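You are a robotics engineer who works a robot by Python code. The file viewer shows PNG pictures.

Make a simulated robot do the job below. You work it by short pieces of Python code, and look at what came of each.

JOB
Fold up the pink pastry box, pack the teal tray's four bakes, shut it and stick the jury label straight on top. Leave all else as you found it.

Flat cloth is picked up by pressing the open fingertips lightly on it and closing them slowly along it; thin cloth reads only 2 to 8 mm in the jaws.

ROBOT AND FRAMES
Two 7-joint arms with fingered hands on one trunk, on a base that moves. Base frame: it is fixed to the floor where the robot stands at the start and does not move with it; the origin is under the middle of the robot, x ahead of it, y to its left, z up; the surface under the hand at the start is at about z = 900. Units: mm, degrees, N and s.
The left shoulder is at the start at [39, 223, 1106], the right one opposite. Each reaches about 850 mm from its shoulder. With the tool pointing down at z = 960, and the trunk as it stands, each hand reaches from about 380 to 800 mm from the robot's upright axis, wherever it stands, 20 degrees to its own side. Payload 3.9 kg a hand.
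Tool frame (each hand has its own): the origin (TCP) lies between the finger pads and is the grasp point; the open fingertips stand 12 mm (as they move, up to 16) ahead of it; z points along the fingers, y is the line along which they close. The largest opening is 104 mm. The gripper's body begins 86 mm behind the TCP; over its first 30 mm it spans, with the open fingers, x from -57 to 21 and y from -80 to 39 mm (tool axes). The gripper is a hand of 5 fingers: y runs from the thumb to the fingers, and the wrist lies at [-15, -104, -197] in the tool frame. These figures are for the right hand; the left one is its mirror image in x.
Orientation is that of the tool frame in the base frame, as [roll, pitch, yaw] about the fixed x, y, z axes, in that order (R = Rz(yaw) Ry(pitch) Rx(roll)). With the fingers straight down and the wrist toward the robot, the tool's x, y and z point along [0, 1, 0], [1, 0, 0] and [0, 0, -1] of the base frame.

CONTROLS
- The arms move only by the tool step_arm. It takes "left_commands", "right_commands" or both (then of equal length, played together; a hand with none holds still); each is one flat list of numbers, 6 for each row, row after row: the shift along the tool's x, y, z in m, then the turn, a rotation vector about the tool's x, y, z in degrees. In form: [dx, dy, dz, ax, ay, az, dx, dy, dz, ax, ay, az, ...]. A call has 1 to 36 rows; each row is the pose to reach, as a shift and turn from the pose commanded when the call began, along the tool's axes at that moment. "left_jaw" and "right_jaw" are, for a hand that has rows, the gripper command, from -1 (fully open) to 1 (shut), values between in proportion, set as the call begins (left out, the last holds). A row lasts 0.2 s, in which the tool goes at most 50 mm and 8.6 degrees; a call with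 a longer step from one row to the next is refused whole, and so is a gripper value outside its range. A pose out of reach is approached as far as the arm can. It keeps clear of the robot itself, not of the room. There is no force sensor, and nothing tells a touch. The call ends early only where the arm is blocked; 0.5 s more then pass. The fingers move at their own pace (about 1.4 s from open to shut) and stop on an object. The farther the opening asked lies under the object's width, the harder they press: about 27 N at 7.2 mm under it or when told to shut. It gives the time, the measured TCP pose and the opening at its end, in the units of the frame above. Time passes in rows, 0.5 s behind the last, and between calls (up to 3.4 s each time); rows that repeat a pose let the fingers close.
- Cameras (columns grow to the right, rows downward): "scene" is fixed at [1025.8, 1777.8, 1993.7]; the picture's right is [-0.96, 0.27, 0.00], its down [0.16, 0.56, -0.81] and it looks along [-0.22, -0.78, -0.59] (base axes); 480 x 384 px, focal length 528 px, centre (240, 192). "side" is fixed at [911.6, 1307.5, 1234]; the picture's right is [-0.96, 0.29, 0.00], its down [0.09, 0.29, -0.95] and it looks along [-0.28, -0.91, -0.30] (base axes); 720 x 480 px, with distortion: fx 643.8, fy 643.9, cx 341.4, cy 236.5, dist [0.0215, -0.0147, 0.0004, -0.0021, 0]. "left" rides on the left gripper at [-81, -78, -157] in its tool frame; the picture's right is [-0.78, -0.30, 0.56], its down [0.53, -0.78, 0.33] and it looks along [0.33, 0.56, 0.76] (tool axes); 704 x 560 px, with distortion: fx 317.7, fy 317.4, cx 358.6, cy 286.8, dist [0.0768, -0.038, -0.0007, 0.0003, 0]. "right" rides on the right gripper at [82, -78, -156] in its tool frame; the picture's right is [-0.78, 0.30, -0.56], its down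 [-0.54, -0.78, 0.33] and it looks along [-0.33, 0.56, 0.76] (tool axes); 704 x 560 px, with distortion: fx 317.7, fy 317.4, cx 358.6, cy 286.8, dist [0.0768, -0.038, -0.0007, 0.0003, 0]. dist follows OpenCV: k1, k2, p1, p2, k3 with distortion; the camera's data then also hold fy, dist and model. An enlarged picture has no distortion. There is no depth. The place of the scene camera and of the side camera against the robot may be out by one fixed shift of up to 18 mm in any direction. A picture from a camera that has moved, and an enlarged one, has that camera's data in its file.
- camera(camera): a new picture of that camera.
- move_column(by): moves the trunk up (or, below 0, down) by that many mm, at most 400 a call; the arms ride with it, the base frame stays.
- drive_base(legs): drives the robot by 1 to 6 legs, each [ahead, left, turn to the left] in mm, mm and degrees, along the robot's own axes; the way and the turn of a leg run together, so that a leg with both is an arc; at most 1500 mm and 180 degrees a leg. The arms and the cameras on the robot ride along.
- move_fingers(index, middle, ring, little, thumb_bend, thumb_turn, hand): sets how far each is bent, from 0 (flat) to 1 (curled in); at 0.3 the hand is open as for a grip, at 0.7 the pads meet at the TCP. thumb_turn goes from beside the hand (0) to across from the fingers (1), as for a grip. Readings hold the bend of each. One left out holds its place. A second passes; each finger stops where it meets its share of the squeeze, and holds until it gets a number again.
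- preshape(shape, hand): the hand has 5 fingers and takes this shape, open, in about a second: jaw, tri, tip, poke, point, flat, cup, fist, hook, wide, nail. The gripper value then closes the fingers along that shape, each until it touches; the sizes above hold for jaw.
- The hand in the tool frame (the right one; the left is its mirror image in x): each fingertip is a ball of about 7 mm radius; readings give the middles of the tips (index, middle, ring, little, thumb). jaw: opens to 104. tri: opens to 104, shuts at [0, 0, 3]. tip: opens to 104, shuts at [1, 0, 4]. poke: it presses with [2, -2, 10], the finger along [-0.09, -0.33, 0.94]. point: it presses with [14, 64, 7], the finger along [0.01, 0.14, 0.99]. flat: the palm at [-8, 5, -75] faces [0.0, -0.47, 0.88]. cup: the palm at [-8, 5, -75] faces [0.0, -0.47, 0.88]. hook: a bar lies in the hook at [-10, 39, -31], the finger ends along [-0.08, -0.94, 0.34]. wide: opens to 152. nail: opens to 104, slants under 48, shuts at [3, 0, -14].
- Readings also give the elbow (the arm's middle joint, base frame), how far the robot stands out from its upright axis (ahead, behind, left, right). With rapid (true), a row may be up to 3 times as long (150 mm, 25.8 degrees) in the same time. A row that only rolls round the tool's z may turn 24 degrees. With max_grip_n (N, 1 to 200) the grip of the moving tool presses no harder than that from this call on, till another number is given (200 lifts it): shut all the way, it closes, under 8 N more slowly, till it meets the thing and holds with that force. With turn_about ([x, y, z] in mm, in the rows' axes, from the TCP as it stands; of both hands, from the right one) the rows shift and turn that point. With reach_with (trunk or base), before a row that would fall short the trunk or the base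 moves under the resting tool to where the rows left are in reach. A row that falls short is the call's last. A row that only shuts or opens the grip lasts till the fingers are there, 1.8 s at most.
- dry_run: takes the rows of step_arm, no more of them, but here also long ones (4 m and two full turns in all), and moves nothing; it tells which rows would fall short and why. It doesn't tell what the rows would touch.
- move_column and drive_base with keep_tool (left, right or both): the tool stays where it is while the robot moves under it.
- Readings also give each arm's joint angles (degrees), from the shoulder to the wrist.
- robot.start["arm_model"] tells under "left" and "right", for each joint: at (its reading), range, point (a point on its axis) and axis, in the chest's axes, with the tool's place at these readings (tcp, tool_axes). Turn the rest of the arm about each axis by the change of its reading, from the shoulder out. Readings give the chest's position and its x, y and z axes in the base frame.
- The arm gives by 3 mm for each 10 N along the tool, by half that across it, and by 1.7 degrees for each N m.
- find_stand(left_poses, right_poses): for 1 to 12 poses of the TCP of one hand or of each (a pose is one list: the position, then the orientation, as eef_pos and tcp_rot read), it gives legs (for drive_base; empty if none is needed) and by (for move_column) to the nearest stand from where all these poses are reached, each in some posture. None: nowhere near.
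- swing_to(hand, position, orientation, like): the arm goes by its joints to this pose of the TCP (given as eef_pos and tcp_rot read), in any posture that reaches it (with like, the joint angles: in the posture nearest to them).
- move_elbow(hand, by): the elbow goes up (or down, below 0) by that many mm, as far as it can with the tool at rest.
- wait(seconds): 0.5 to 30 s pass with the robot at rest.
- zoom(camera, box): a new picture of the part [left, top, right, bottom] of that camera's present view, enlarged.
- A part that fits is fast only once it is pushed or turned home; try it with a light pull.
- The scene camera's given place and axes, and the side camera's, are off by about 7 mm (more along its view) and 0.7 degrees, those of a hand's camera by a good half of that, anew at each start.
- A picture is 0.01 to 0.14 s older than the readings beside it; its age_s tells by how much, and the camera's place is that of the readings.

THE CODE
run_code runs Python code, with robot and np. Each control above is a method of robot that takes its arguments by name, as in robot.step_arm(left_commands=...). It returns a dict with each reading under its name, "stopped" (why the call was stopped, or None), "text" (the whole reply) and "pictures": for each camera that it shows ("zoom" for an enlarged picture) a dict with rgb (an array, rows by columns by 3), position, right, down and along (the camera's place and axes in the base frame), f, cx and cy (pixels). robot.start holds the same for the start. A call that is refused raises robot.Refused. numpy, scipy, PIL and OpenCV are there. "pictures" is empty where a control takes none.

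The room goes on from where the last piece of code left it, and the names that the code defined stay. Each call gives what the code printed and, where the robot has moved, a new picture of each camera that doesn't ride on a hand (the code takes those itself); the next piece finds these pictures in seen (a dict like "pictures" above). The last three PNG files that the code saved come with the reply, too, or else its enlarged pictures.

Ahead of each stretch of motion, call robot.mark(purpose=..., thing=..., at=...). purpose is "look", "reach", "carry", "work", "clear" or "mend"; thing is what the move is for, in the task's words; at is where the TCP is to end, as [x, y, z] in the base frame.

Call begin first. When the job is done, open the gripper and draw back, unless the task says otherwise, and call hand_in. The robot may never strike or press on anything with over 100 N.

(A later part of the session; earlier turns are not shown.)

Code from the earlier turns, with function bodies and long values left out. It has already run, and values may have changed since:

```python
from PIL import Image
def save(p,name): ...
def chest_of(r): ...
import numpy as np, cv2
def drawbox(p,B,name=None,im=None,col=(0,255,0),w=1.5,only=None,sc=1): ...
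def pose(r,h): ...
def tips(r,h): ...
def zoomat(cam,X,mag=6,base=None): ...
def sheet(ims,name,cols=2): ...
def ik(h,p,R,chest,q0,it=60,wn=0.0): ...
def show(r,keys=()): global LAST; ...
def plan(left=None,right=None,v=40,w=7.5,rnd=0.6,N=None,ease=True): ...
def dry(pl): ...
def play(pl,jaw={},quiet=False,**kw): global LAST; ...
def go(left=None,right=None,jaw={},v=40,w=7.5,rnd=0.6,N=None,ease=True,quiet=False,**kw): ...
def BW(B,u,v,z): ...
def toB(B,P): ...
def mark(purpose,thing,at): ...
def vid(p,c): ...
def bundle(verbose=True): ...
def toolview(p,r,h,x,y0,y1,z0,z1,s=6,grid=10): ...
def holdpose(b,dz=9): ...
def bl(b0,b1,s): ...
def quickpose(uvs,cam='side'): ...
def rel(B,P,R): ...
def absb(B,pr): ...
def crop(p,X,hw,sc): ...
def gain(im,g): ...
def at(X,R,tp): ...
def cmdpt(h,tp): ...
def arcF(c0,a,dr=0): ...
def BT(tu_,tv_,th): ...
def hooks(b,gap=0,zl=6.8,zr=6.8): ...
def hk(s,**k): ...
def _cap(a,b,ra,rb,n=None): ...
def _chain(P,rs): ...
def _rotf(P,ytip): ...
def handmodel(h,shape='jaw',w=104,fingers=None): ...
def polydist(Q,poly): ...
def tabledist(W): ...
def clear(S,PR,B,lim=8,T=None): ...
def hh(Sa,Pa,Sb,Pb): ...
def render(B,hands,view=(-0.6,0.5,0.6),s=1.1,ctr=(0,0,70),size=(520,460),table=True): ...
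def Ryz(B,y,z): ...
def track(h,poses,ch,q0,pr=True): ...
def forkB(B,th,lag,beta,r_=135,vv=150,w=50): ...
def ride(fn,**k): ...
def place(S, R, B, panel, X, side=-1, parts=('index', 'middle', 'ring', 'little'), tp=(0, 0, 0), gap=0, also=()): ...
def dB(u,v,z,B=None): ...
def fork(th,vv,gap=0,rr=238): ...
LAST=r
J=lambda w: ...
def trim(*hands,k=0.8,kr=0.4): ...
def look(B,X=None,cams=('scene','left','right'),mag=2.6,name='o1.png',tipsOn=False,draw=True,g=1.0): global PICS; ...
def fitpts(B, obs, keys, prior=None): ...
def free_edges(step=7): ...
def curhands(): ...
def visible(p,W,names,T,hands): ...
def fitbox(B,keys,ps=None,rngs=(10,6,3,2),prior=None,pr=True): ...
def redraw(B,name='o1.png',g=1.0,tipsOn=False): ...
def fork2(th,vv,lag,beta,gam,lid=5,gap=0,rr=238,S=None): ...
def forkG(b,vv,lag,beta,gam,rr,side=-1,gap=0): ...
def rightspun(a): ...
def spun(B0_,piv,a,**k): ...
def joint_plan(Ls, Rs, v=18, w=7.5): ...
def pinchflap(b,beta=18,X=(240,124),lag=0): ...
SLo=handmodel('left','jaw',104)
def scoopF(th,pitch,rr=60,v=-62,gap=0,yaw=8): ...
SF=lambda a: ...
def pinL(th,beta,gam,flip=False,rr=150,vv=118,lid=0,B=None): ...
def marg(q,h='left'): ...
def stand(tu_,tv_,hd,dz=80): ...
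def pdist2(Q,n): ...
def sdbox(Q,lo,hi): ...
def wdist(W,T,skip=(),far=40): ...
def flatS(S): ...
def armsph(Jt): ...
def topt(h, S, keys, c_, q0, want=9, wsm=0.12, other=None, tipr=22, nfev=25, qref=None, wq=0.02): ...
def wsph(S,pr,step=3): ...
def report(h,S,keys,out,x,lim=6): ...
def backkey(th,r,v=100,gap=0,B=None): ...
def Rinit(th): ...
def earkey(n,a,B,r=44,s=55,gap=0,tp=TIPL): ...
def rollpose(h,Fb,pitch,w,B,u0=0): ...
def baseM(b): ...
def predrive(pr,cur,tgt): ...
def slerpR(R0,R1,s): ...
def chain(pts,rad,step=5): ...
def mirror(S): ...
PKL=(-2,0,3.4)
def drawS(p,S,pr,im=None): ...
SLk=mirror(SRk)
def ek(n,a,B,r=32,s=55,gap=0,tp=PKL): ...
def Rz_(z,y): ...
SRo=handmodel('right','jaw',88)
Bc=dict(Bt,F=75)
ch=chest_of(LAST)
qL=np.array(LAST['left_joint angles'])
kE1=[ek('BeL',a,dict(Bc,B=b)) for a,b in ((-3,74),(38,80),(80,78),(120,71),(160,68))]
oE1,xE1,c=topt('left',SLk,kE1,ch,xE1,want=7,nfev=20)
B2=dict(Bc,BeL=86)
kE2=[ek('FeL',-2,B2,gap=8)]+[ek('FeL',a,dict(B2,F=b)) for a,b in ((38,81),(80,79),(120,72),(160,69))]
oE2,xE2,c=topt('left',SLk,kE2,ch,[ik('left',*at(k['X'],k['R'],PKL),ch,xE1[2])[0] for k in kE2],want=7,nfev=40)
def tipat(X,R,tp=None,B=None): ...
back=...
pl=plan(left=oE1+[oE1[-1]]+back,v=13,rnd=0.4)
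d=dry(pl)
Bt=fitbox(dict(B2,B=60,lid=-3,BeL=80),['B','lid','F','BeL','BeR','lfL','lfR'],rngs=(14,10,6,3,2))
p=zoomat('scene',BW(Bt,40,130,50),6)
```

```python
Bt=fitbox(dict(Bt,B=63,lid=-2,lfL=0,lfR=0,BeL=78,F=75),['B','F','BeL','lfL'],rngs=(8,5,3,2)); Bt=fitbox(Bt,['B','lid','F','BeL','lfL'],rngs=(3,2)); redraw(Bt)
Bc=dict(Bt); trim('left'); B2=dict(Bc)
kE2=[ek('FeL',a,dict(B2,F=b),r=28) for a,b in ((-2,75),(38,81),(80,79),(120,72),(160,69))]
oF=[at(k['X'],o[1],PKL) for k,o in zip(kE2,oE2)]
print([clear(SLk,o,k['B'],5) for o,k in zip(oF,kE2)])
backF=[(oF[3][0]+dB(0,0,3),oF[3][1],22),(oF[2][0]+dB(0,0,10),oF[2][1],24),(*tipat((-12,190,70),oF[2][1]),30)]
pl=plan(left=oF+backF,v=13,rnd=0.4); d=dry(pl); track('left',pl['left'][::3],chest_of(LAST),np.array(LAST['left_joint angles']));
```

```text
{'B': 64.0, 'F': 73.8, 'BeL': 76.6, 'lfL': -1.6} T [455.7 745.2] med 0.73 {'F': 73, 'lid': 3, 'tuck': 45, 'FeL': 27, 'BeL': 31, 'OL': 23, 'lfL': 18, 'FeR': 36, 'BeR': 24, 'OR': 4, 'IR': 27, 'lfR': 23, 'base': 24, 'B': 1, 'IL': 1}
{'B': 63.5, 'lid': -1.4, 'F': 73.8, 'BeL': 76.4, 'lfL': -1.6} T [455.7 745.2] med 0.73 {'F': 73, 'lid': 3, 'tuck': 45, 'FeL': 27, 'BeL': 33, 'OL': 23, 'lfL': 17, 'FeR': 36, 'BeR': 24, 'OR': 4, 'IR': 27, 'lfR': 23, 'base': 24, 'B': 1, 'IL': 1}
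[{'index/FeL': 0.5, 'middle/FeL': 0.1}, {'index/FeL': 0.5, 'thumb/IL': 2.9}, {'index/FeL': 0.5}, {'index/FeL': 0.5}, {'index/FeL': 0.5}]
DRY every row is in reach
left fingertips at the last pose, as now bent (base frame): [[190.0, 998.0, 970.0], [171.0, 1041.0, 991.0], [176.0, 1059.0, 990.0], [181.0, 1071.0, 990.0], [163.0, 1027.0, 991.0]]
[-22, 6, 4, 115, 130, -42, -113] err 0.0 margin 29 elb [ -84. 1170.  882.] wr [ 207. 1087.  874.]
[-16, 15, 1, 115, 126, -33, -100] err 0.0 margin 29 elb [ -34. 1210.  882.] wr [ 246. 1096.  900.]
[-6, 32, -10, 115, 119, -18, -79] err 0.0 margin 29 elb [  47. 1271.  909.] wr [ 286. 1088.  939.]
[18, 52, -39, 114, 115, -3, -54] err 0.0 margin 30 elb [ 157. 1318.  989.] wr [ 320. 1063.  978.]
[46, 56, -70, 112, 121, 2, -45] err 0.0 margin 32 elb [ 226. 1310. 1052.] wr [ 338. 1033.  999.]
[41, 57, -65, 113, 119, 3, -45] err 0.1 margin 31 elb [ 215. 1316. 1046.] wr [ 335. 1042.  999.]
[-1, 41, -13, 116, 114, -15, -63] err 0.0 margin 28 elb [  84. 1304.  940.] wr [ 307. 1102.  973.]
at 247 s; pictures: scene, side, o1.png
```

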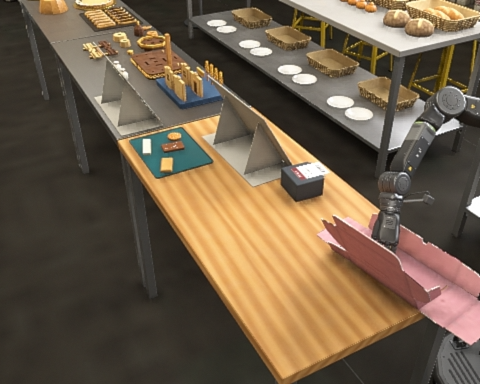

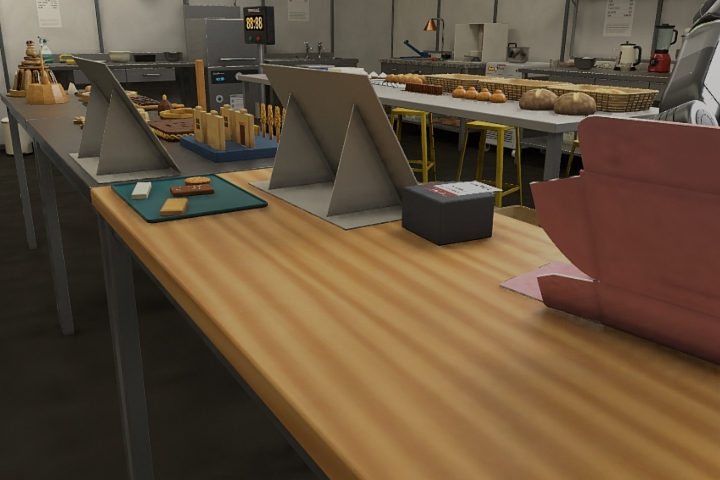

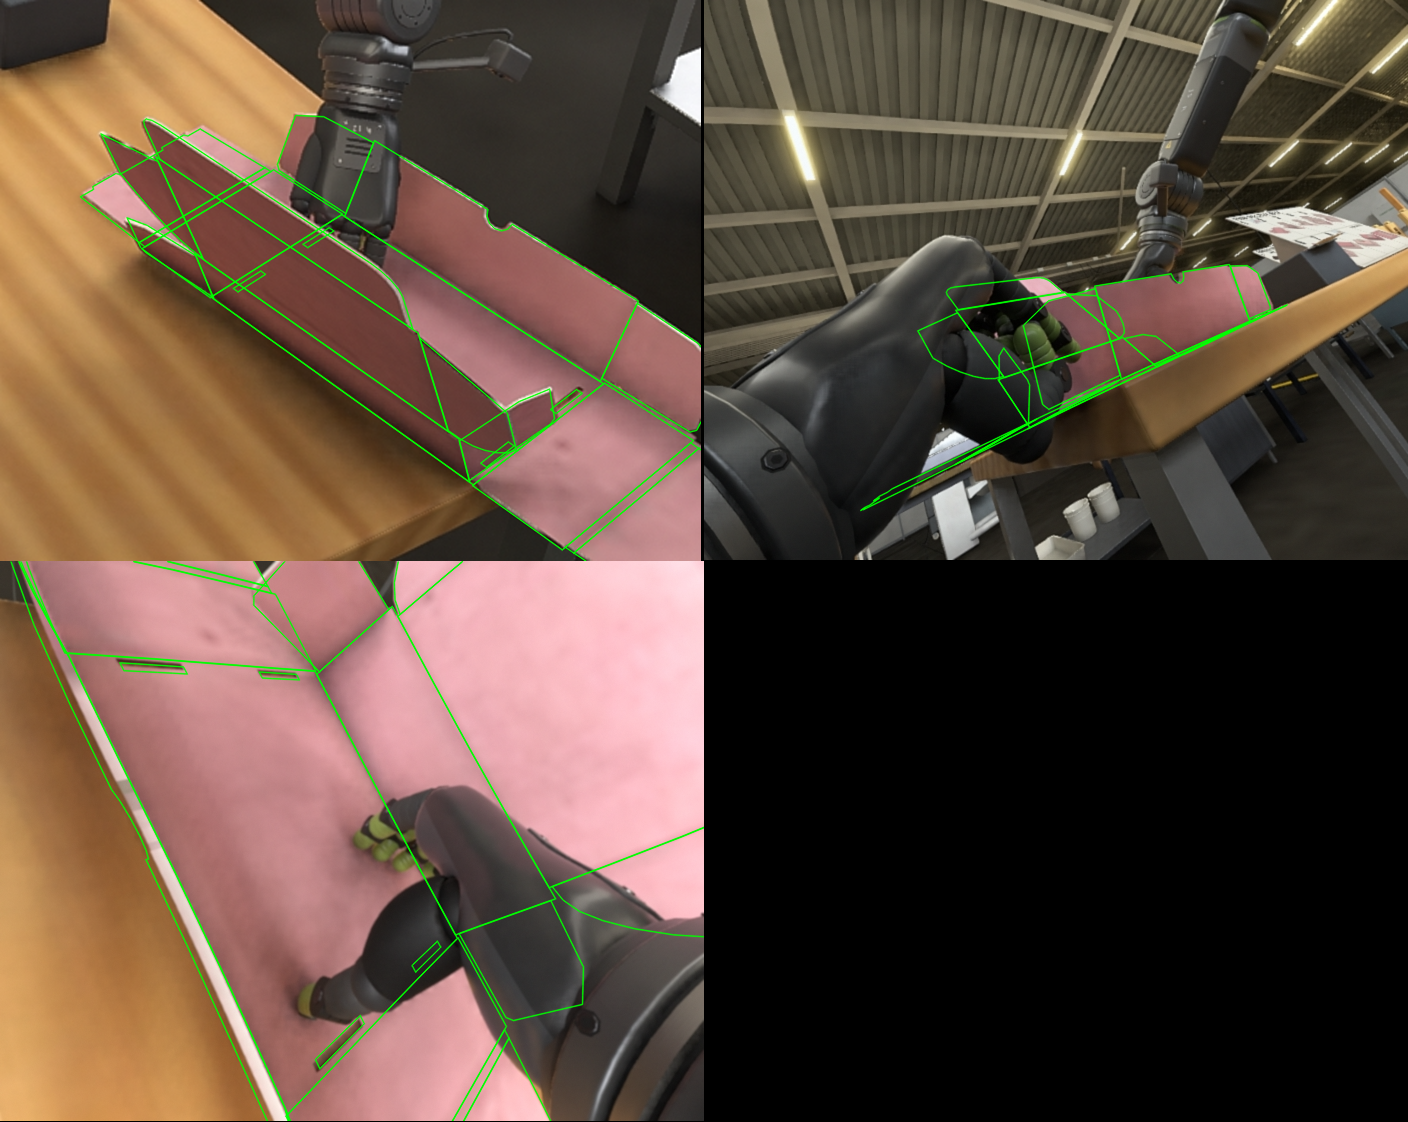

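```python
kE2=[ek('FeL',a,dict(B2,F=b),r=r_) for a,b,r_ in ((-2,75,36),(38,81,37),(80,79,33),(120,72,29),(160,69,28))]
oF=[at(k['X'],o[1],PKL) for k,o in zip(kE2,oE2)]
pl=plan(left=oF,v=13,rnd=0.4); print([{k:v for k,v in clear(SLk,p,B2,6).items() if 'FeL' not in k} for p in pl['left']])
mark('work','front left ear of the box',oF[-1][0]); r=play(pl); look(dict(B2,FeL=155,F=69)); Bh=fitbox(dict(B2,FeL=152,F=68),['F','FeL','B','BeL'],rngs=(12,8,5,3,2)); redraw(Bh)
```

```text
[{}, {}, {}, {}, {}, {}, {}, {}, {}, {}, {}, {}, {}, {}, {}]
t 251.5 stopped: None | base [-269.8, 857.7, -4.5] chest [-292.9, 861.0, 1190.8]
left T [381.8 807.2 938. ] rot [136.6, 17.4, 33.6] w 0.0 poke q [53, 54, -78, 112, 134, 3, -54] elbT [ 246. 1299. 1066.]
right T [458.  687.7 913.8] rot [178.8, 0.1, 149.1] w 87.8 jaw q [107, 17, -136, 74, -26, 25, 132] elbT [ 148.  509. 1261.]
>> left joints allow a turn about the tool's z of: [180.0, -40.0]
left rows 15 meas-cmd T [-0.1 -0.3 -1.2] ang 0.26
{'F': 71.2, 'FeL': 160.2, 'B': 63.5, 'BeL': 76.6} T [455.7 745.2] med 0.74 {'F': 44, 'lid': 3, 'tuck': 59, 'FeL': 32, 'BeL': 33, 'OL': 25, 'lfL': 13, 'FeR': 11, 'BeR': 35, 'OR': 19, 'IR': 44, 'lfR': 46, 'base': 26, 'B': 1}
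at 252 s; pictures: scene, side, o1.png
```

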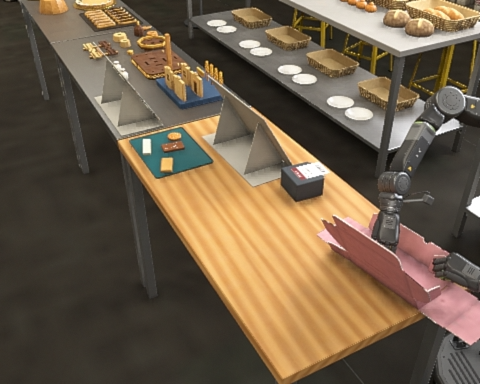

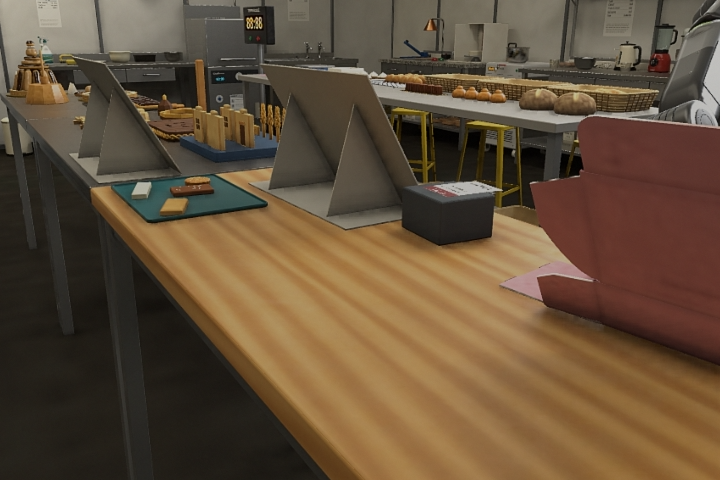

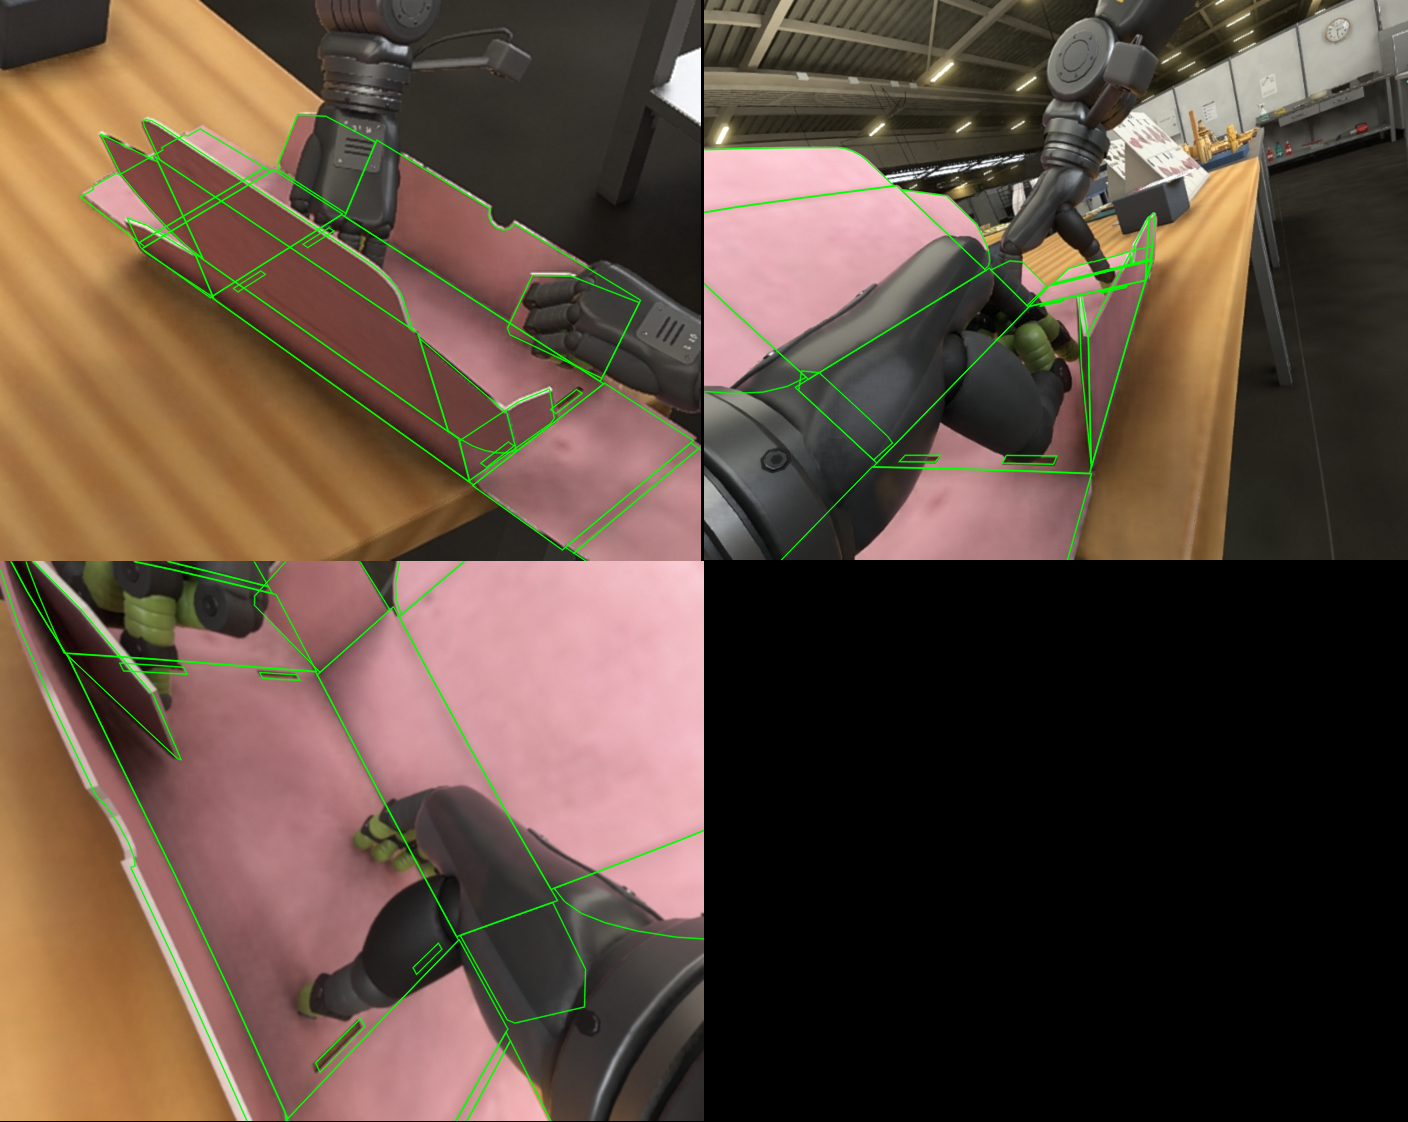

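```python
def sidecfg(th1,ab,s,rt):
    t1=np.radians(th1); a=np.radians(ab); m=(t1+a)/2; e=lambda x:np.array([np.cos(x),np.sin(x)]); n=lambda x:np.array([np.sin(x),-np.cos(x)])
    o=np.array([123.06,1.5]); h=o+73.3*e(t1)+6.53*e(m); F=h+s*e(a)+8.7*n(a); Tb=o+rt*e(t1)+9*n(t1); d=F-Tb
    return F,np.degrees(np.arctan2(d[1],-d[0])),np.linalg.norm(d)-14
def sideB(B,sd,th1,ab): b=dict(B); b['O'+sd]=th1; b['T'+sd]=b['I'+sd]=(ab-th1)/2; return b
KS=[(62,140,52,50),(65,175,50,40),(76,215,50,38),(85,250,48,33),(90,270,46,28)]
for k in KS: print(k,sidecfg(*k))
Be=dict(Bc,FeL=80,F=73)
WA=64
def rp(F,pitch,w,h='left',B=None,u0=-5): return rollpose(h,F,pitch,w,B or Bc,u0)
stg=rp((335,10),55,WA)
A_=[((300,-32),62),((243,-42),62),((238,15),62),((225,62),64),((186,101),70),((145,111),72),((122,113),65)]
pathA=[rp(F,p,WA) for F,p in A_]
trim('left'); backF=[(oF[3][0]+dB(0,0,3),oF[3][1],22),(oF[2][0]+dB(0,0,10),oF[2][1],24),(*tipat((-15,215,60),slerpR(oF[2][1],stg[1],0.5)),32),(*tipat((-15,310,35),stg[1]),35),stg]
pl=plan(left=backF,v=30,rnd=0.4); d=dry(pl); print([clear(SLk,p,Be,5) for p in pl['left'][4:]])
SLw=handmodel('left','jaw',WA); print(clear(SLo,stg,Be,25))
pl2=plan(left=backF+pathA+[rp(*sidecfg(*k)) for k in KS[1:]],v=40,rnd=0.3); print(len(pl2['left'])); d=dry(pl2); track('left',pl2['left'][::3],chest_of(LAST),np.array(LAST['left_joint angles']));
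ims=[render(Be,[(SLw,pathA[1])],view=(-1,0.05,0.1),ctr=(0,180,40))]
for (F,p),b in zip(A_[3:6],[(26,46),(45,86),(54,122)]): ims.append(render(sideB(Be,'L',*b),[(SLw,rp(F,p,WA))],view=(-1,0.05,0.1),ctr=(0,180,40)))
for k in KS:
    F,p,w=sidecfg(*k); S=handmodel('left','jaw',w); b=sideB(dict(Be,F=88,B=88,FeL=88,BeL=88),'L',*k[:2]); print(k,clear(S,rp(F,p,w),b,4),hh(S,rp(F,p,w),SRo,pose(LAST,'right')))
    ims.append(render(b,[(S,rp(F,p,w)),(SRo,pose(LAST,'right'))],view=(-1,0.05,0.3),ctr=(0,120,70)))
sheet(ims,'o1.png',3)
```

```text
(62, 140, 52, 50) (array([122. , 112.7]), np.float64(65.49750874717114), np.float64(64.3537783412123))
(65, 175, 50, 40) (array([101.7,  86.6]), np.float64(48.617761410292005), np.float64(56.188344595301416))
(76, 215, 50, 38) (array([89.5, 54.8]), np.float64(19.825670373555173), np.float64(40.76825401655099))
(85, 250, 48, 33) (array([98.5, 33.8]), np.float64(0.33779726003767585), np.float64(22.42151444250719))
(90, 270, 46, 28) (array([107.8,  28.8]), np.float64(-1.65480368072918), np.float64(10.240109323185838))
DRY every row is in reach
left fingertips at the last pose, as now bent (base frame): [[120.0, 1150.0, 881.0], [113.0, 1195.0, 905.0], [124.0, 1211.0, 907.0], [133.0, 1220.0, 909.0], [101.0, 1184.0, 902.0]]
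[{}, {}, {}, {}, {}, {}, {}, {}, {}]
{}
31
DRY every row is in reach
left fingertips at the last pose, as now bent (base frame): [[214.0, 930.0, 931.0], [222.0, 939.0, 981.0], [235.0, 948.0, 990.0], [246.0, 954.0, 995.0], [208.0, 932.0, 975.0]]
[49, 55, -74, 112, 133, 2, -54] err 0.0 margin 31 elb [ 238. 1303. 1059.] wr [ 340. 1023. 1002.]
[9, 48, -29, 117, 119, -5, -63] err 0.0 margin 27 elb [ 128. 1318.  970.] wr [ 308. 1074.  977.]
[-4, 43, -1, 109, 130, -39, -77] err 0.0 margin 34 elb [  78. 1319.  952.] wr [ 343. 1175.  980.]
[-8, 46, 10, 95, 139, -65, -90] err 0.0 margin 25 elb [  67. 1338.  967.] wr [ 363. 1276.  959.]
[-4, 38, 6, 76, 140, -78, -105] err 0.0 margin 24 elb [  67. 1298.  932.] wr [ 358. 1289.  849.]
[-1, 34, 2, 85, 137, -68, -100] err 0.0 margin 27 elb [  76. 1278.  920.] wr [ 370. 1221.  873.]
[4, 32, 0, 96, 137, -58, -92] err 0.0 margin 27 elb [  95. 1258.  913.] wr [ 381. 1161.  934.]
[14, 37, -14, 101, 124, -44, -77] err 0.0 margin 40 elb [ 144. 1265.  937.] wr [ 392. 1098.  988.]
[32, 50, -36, 106, 102, -38, -45] err 0.0 margin 38 elb [ 207. 1295. 1009.] wr [ 398. 1064. 1054.]
[51, 47, -50, 105, 82, -54, -20] err 0.0 margin 39 elb [ 260. 1265. 1048.] wr [ 408. 1009. 1111.]
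[60, 41, -57, 101, 76, -70, -12] err 0.0 margin 43 elb [ 290. 1227. 1066.] wr [ 417.  960. 1133.]
(62, 140, 52, 50) {'thumb/OL': -1.1, 'index/IL': -3.0, 'middle/IL': -2.0, 'ring/IL': -1.6} (139.2, 'ring', 'index')
(65, 175, 50, 40) {'thumb/OL': -0.8, 'index/IL': -2.5, 'middle/IL': -1.5, 'ring/IL': -1.5} (116.1, 'ring', 'index')
(76, 215, 50, 38) {'thumb/OL': -0.2, 'thumb/TL': 2.1, 'index/IL': -2.0, 'middle/IL': -0.9, 'ring/IL': -1.4} (100.4, 'middle', 'index')
(85, 250, 48, 33) {'thumb/FeL': 3.6, 'thumb/OL': -1.3, 'thumb/TL': -0.6, 'index/IL': -0.8, 'middle/IL': 0.1, 'ring/IL': -0.6, 'little/IL': 3.9} (92.4, 'middle', 'index')
(90, 270, 46, 28) {'thumb/FeL': 0.8, 'little/BeL': 3.4, 'thumb/OL': -0.0, 'little/TL': -0.1, 'index/IL': 0.2, 'middle/IL': 0.2, 'ring/IL': 0.2, 'little/IL': -2.0} (97.2, 'middle', 'index')
at 252 s; pictures: scene, side, o1.png
```

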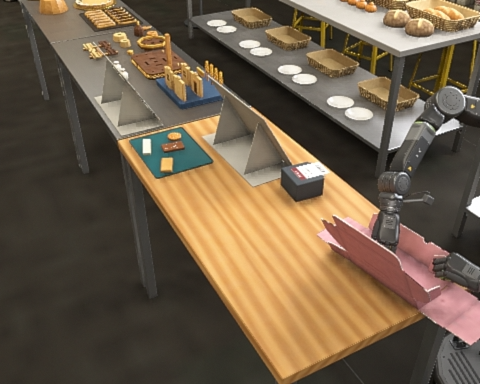

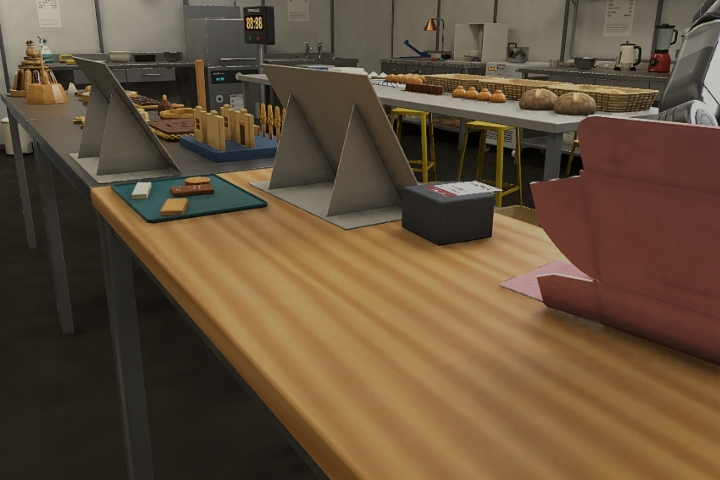

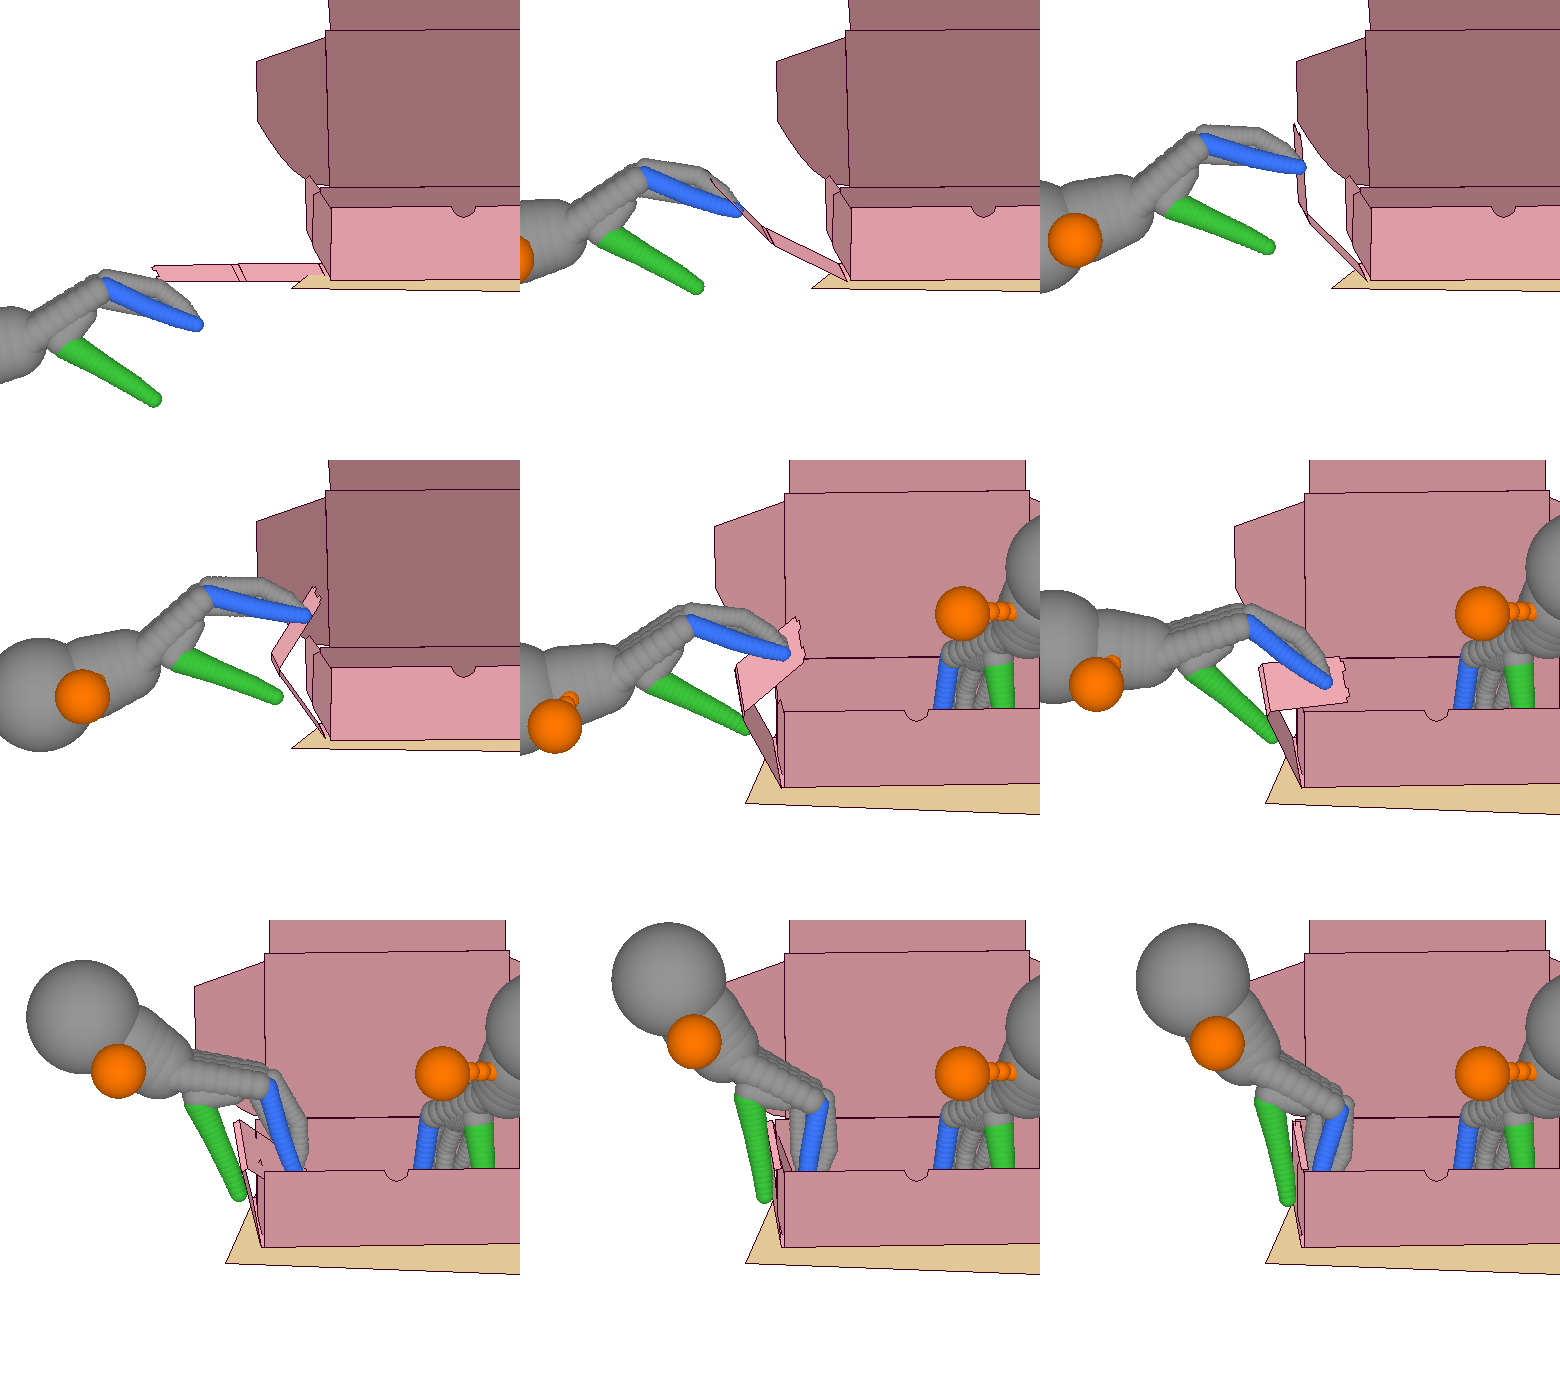

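```python
mark('reach','left side wall of the box',stg[0]); r=play(pl,quiet=True); r=robot.preshape(shape='jaw',hand='left'); show(r)
look(Be); Bt=fitbox(Be,['x','y','th','F','FeL','B','BeL','OL'],rngs=(12,8,5,3,2)); redraw(Bt)
```

```text
left rows 13 meas-cmd T [1.8 0.2 1.9] ang 0.33
t 255.7 stopped: None | base [-269.8, 857.7, -4.5] chest [-293.7, 861.8, 1190.0]
left T [ 378.8 1097.3  882.7] rot [125.0, -0.2, 23.1] w 94.9 jaw q [-11, 46, 10, 86, 141, -73, -99] elbT [  57. 1336.  964.]
right T [458.9 687.1 913.9] rot [179.2, 0.0, 148.8] w 88.0 jaw q [108, 17, -136, 73, -26, 25, 132] elbT [ 148.  507. 1262.]
{'x': 274.6, 'y': 827.2, 'th': 22.9, 'F': 69.3, 'FeL': 84.3, 'B': 63.1, 'BeL': 75.4, 'OL': -0.4} T [453.7 744.2] med 0.7 {'F': 42, 'lid': 3, 'tuck': 67, 'FeL': 64, 'BeL': 54, 'OL': 20, 'lfL': 17, 'FeR': 9, 'BeR': 27, 'OR': 6, 'IR': 28, 'lfR': 37, 'base': 21, 'B': 1, 'IL': 1}
at 256 s; pictures: scene, side, o1.png
```

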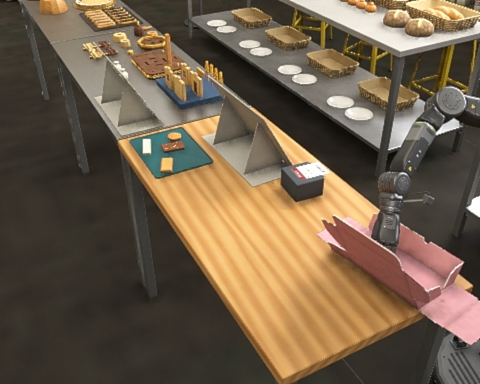

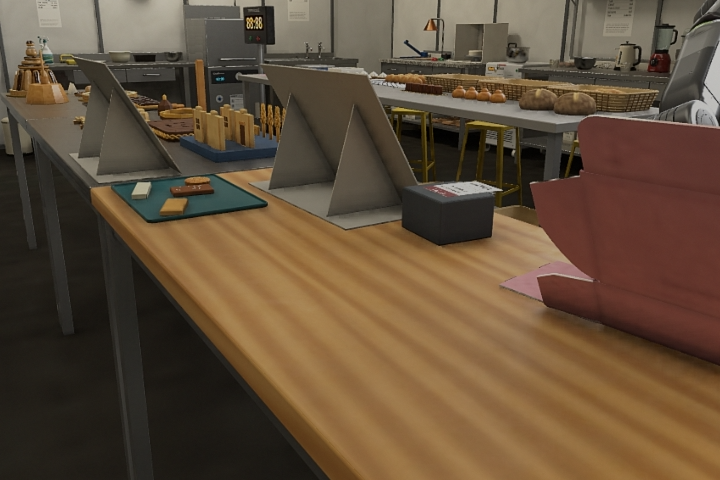

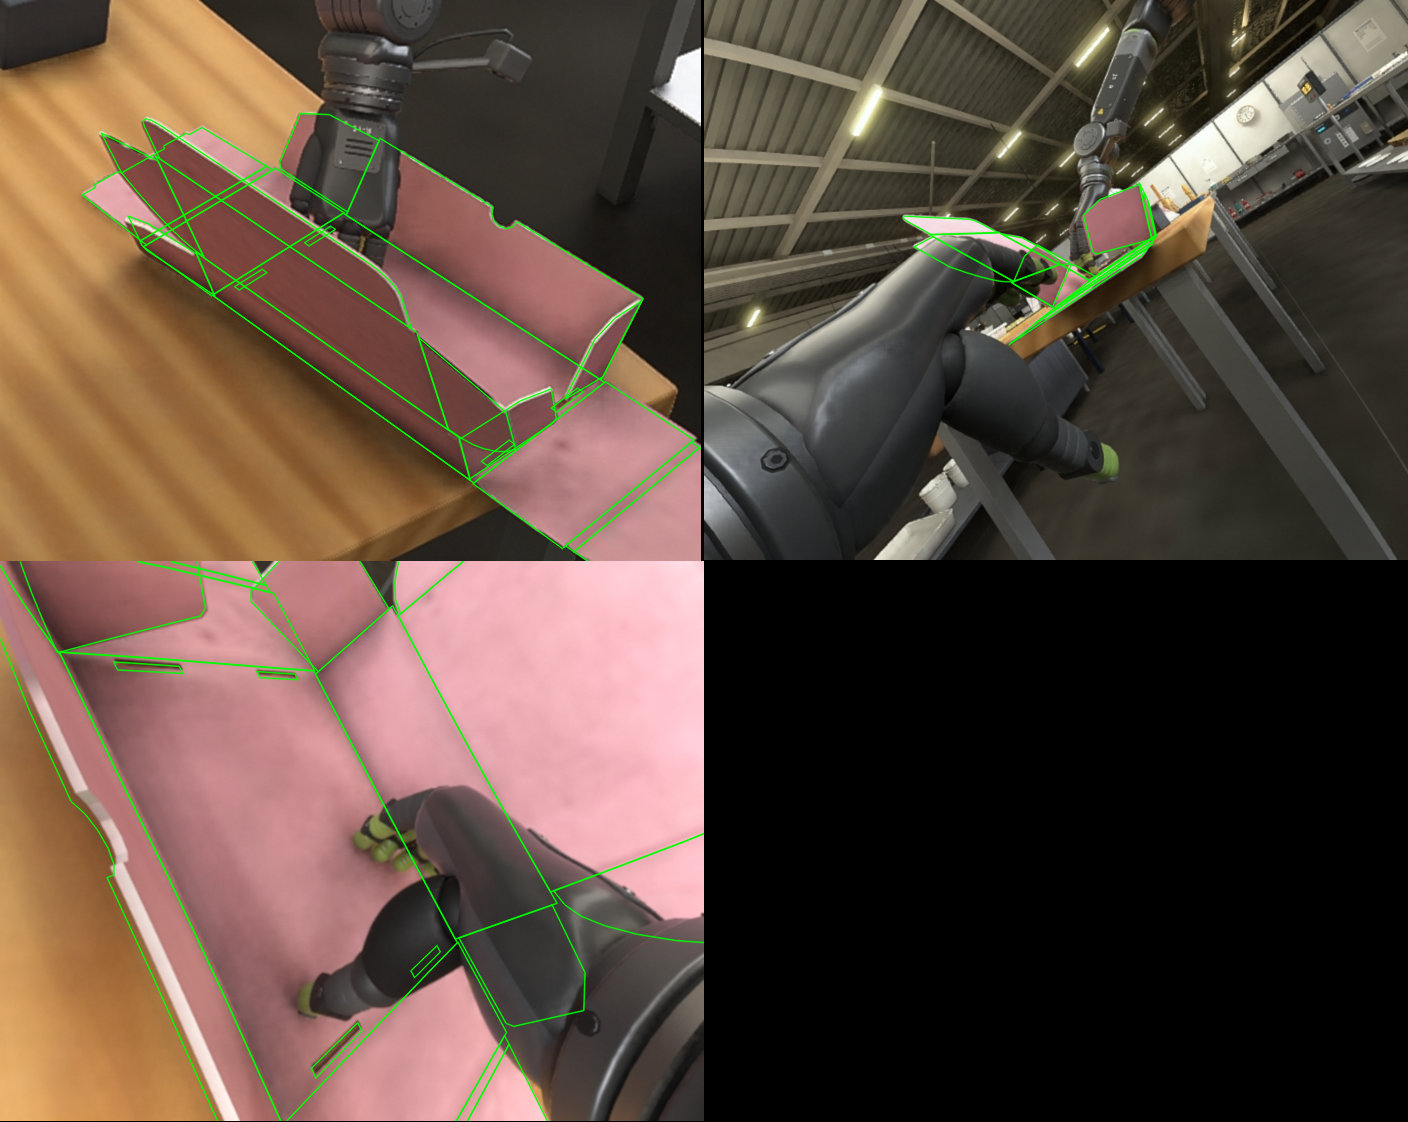

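```python
Bc=dict(Bt,x=(Bt['x']+Bc['x'])/2,y=(Bt['y']+Bc['y'])/2,F=70.5); trim('left')
A_=[((305,-36),60),((243,-46),62),((238,15),63),((225,62),66),((186,101),70)]
pathA=[(*rp(F,p,WA),s) for (F,p),s in zip(A_,(25,25,20,18,18))]
mark('work','left side wall of the box',pathA[-1][0]); r=go(left=pathA,jaw={'left':J(WA)},rnd=0.4)
b=sideB(Bc,'L',45,88); look(b,tipsOn=True); print(toB(Bc,tips(r,'left')))
```

```text
t 260.4 stopped: None | base [-269.8, 857.7, -4.5] chest [-293.5, 861.2, 1189.8]
left T [402.3 941.8 964. ] rot [110.0, 0.0, 22.8] w 65.1 jaw q [4, 32, 0, 96, 138, -58, -92] elbT [  97. 1259.  914.]
right T [459.1 687.1 913.9] rot [179.0, 0.2, 148.9] w 86.3 jaw q [108, 17, -136, 74, -26, 25, 132] elbT [ 148.  507. 1262.]
>> left joints allow a turn about the tool's z of: [120.0, -90.0]
left rows 16 meas-cmd T [-1.8 -0.2 -1.7] ang 0.09
[[-24.  186.2  98.7]
 [ -6.4 185.8 100.3]
 [  8.6 190.  100.6]
 [ 25.7 199.8 106.5]
 [-17.6 214.7  26.3]]
at 260 s; pictures: scene, side, o1.png
```

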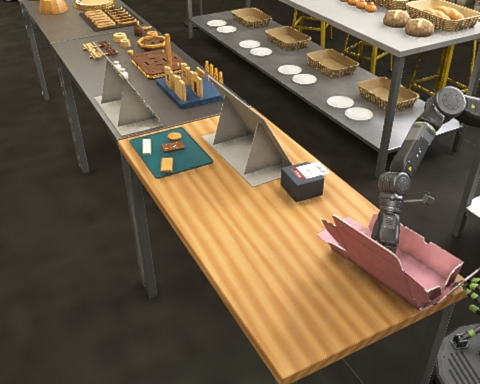

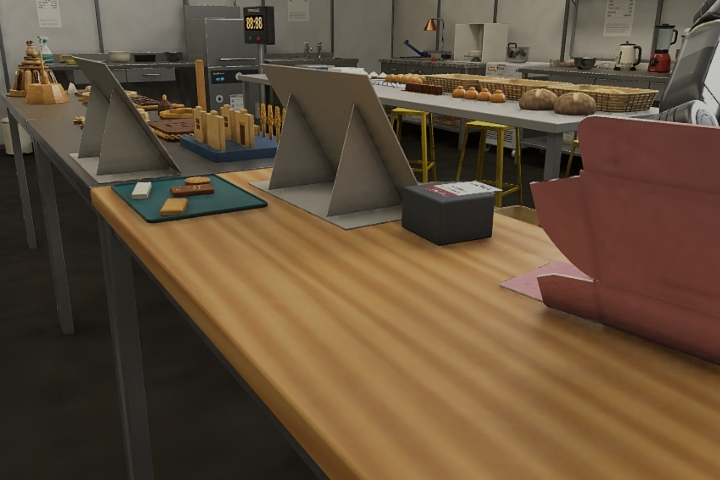

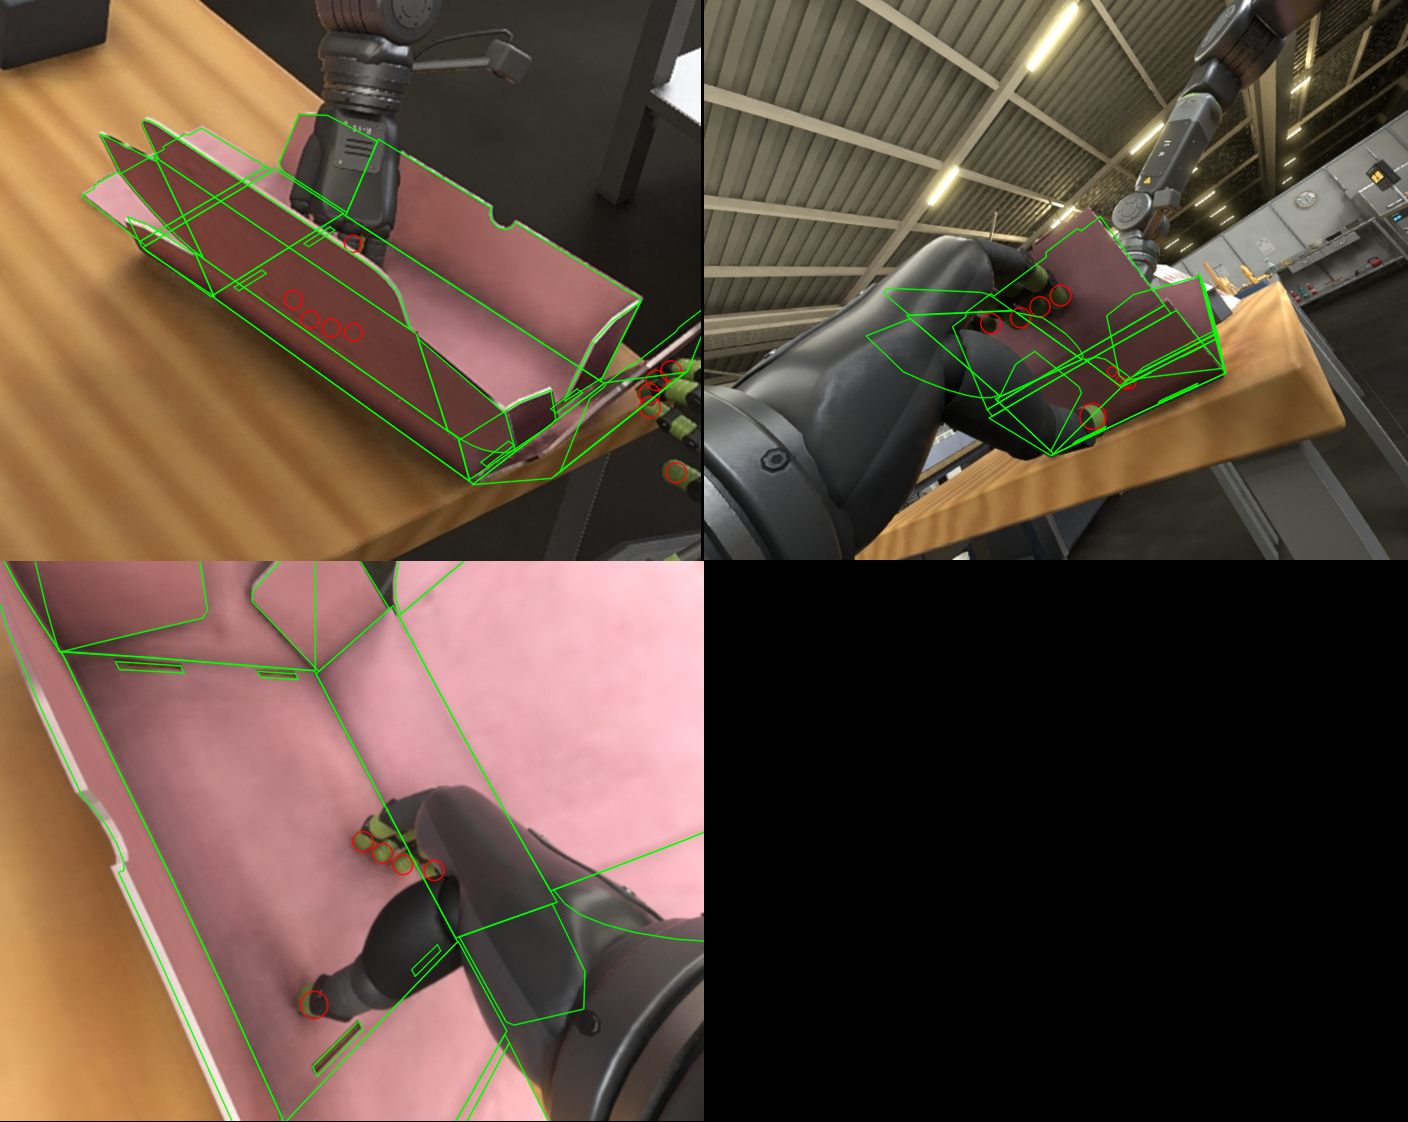

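```python
Bt=fitbox(dict(Bc,OL=58,TL=6,IL=6),['OL','TL','IL'],rngs=(12,8,5,3,2)); redraw(Bt)
p=zoomat('right',BW(Bt,0,120,10),2.5); save(p,'o2.png')
p=zoomat('scene',BW(Bt,20,150,60),6); Image.fromarray(cv2.resize(np.asarray(p['rgb']).astype(np.uint8),None,fx=1.6,fy=1.6,interpolation=cv2.INTER_CUBIC)).save('o3.png')
```

```text
{'OL': 57.6, 'TL': -1.5, 'IL': 4.9} T [454.7 744.7] med 0.74 {'F': 42, 'lid': 3, 'tuck': 36, 'FeL': 38, 'BeL': 38, 'OL': 27, 'lfL': 21, 'FeR': 10, 'BeR': 26, 'OR': 6, 'IR': 28, 'lfR': 23, 'base': 22, 'IL': 14, 'B': 1}
at 260 s; pictures: o1.png, o2.png, o3.png
```

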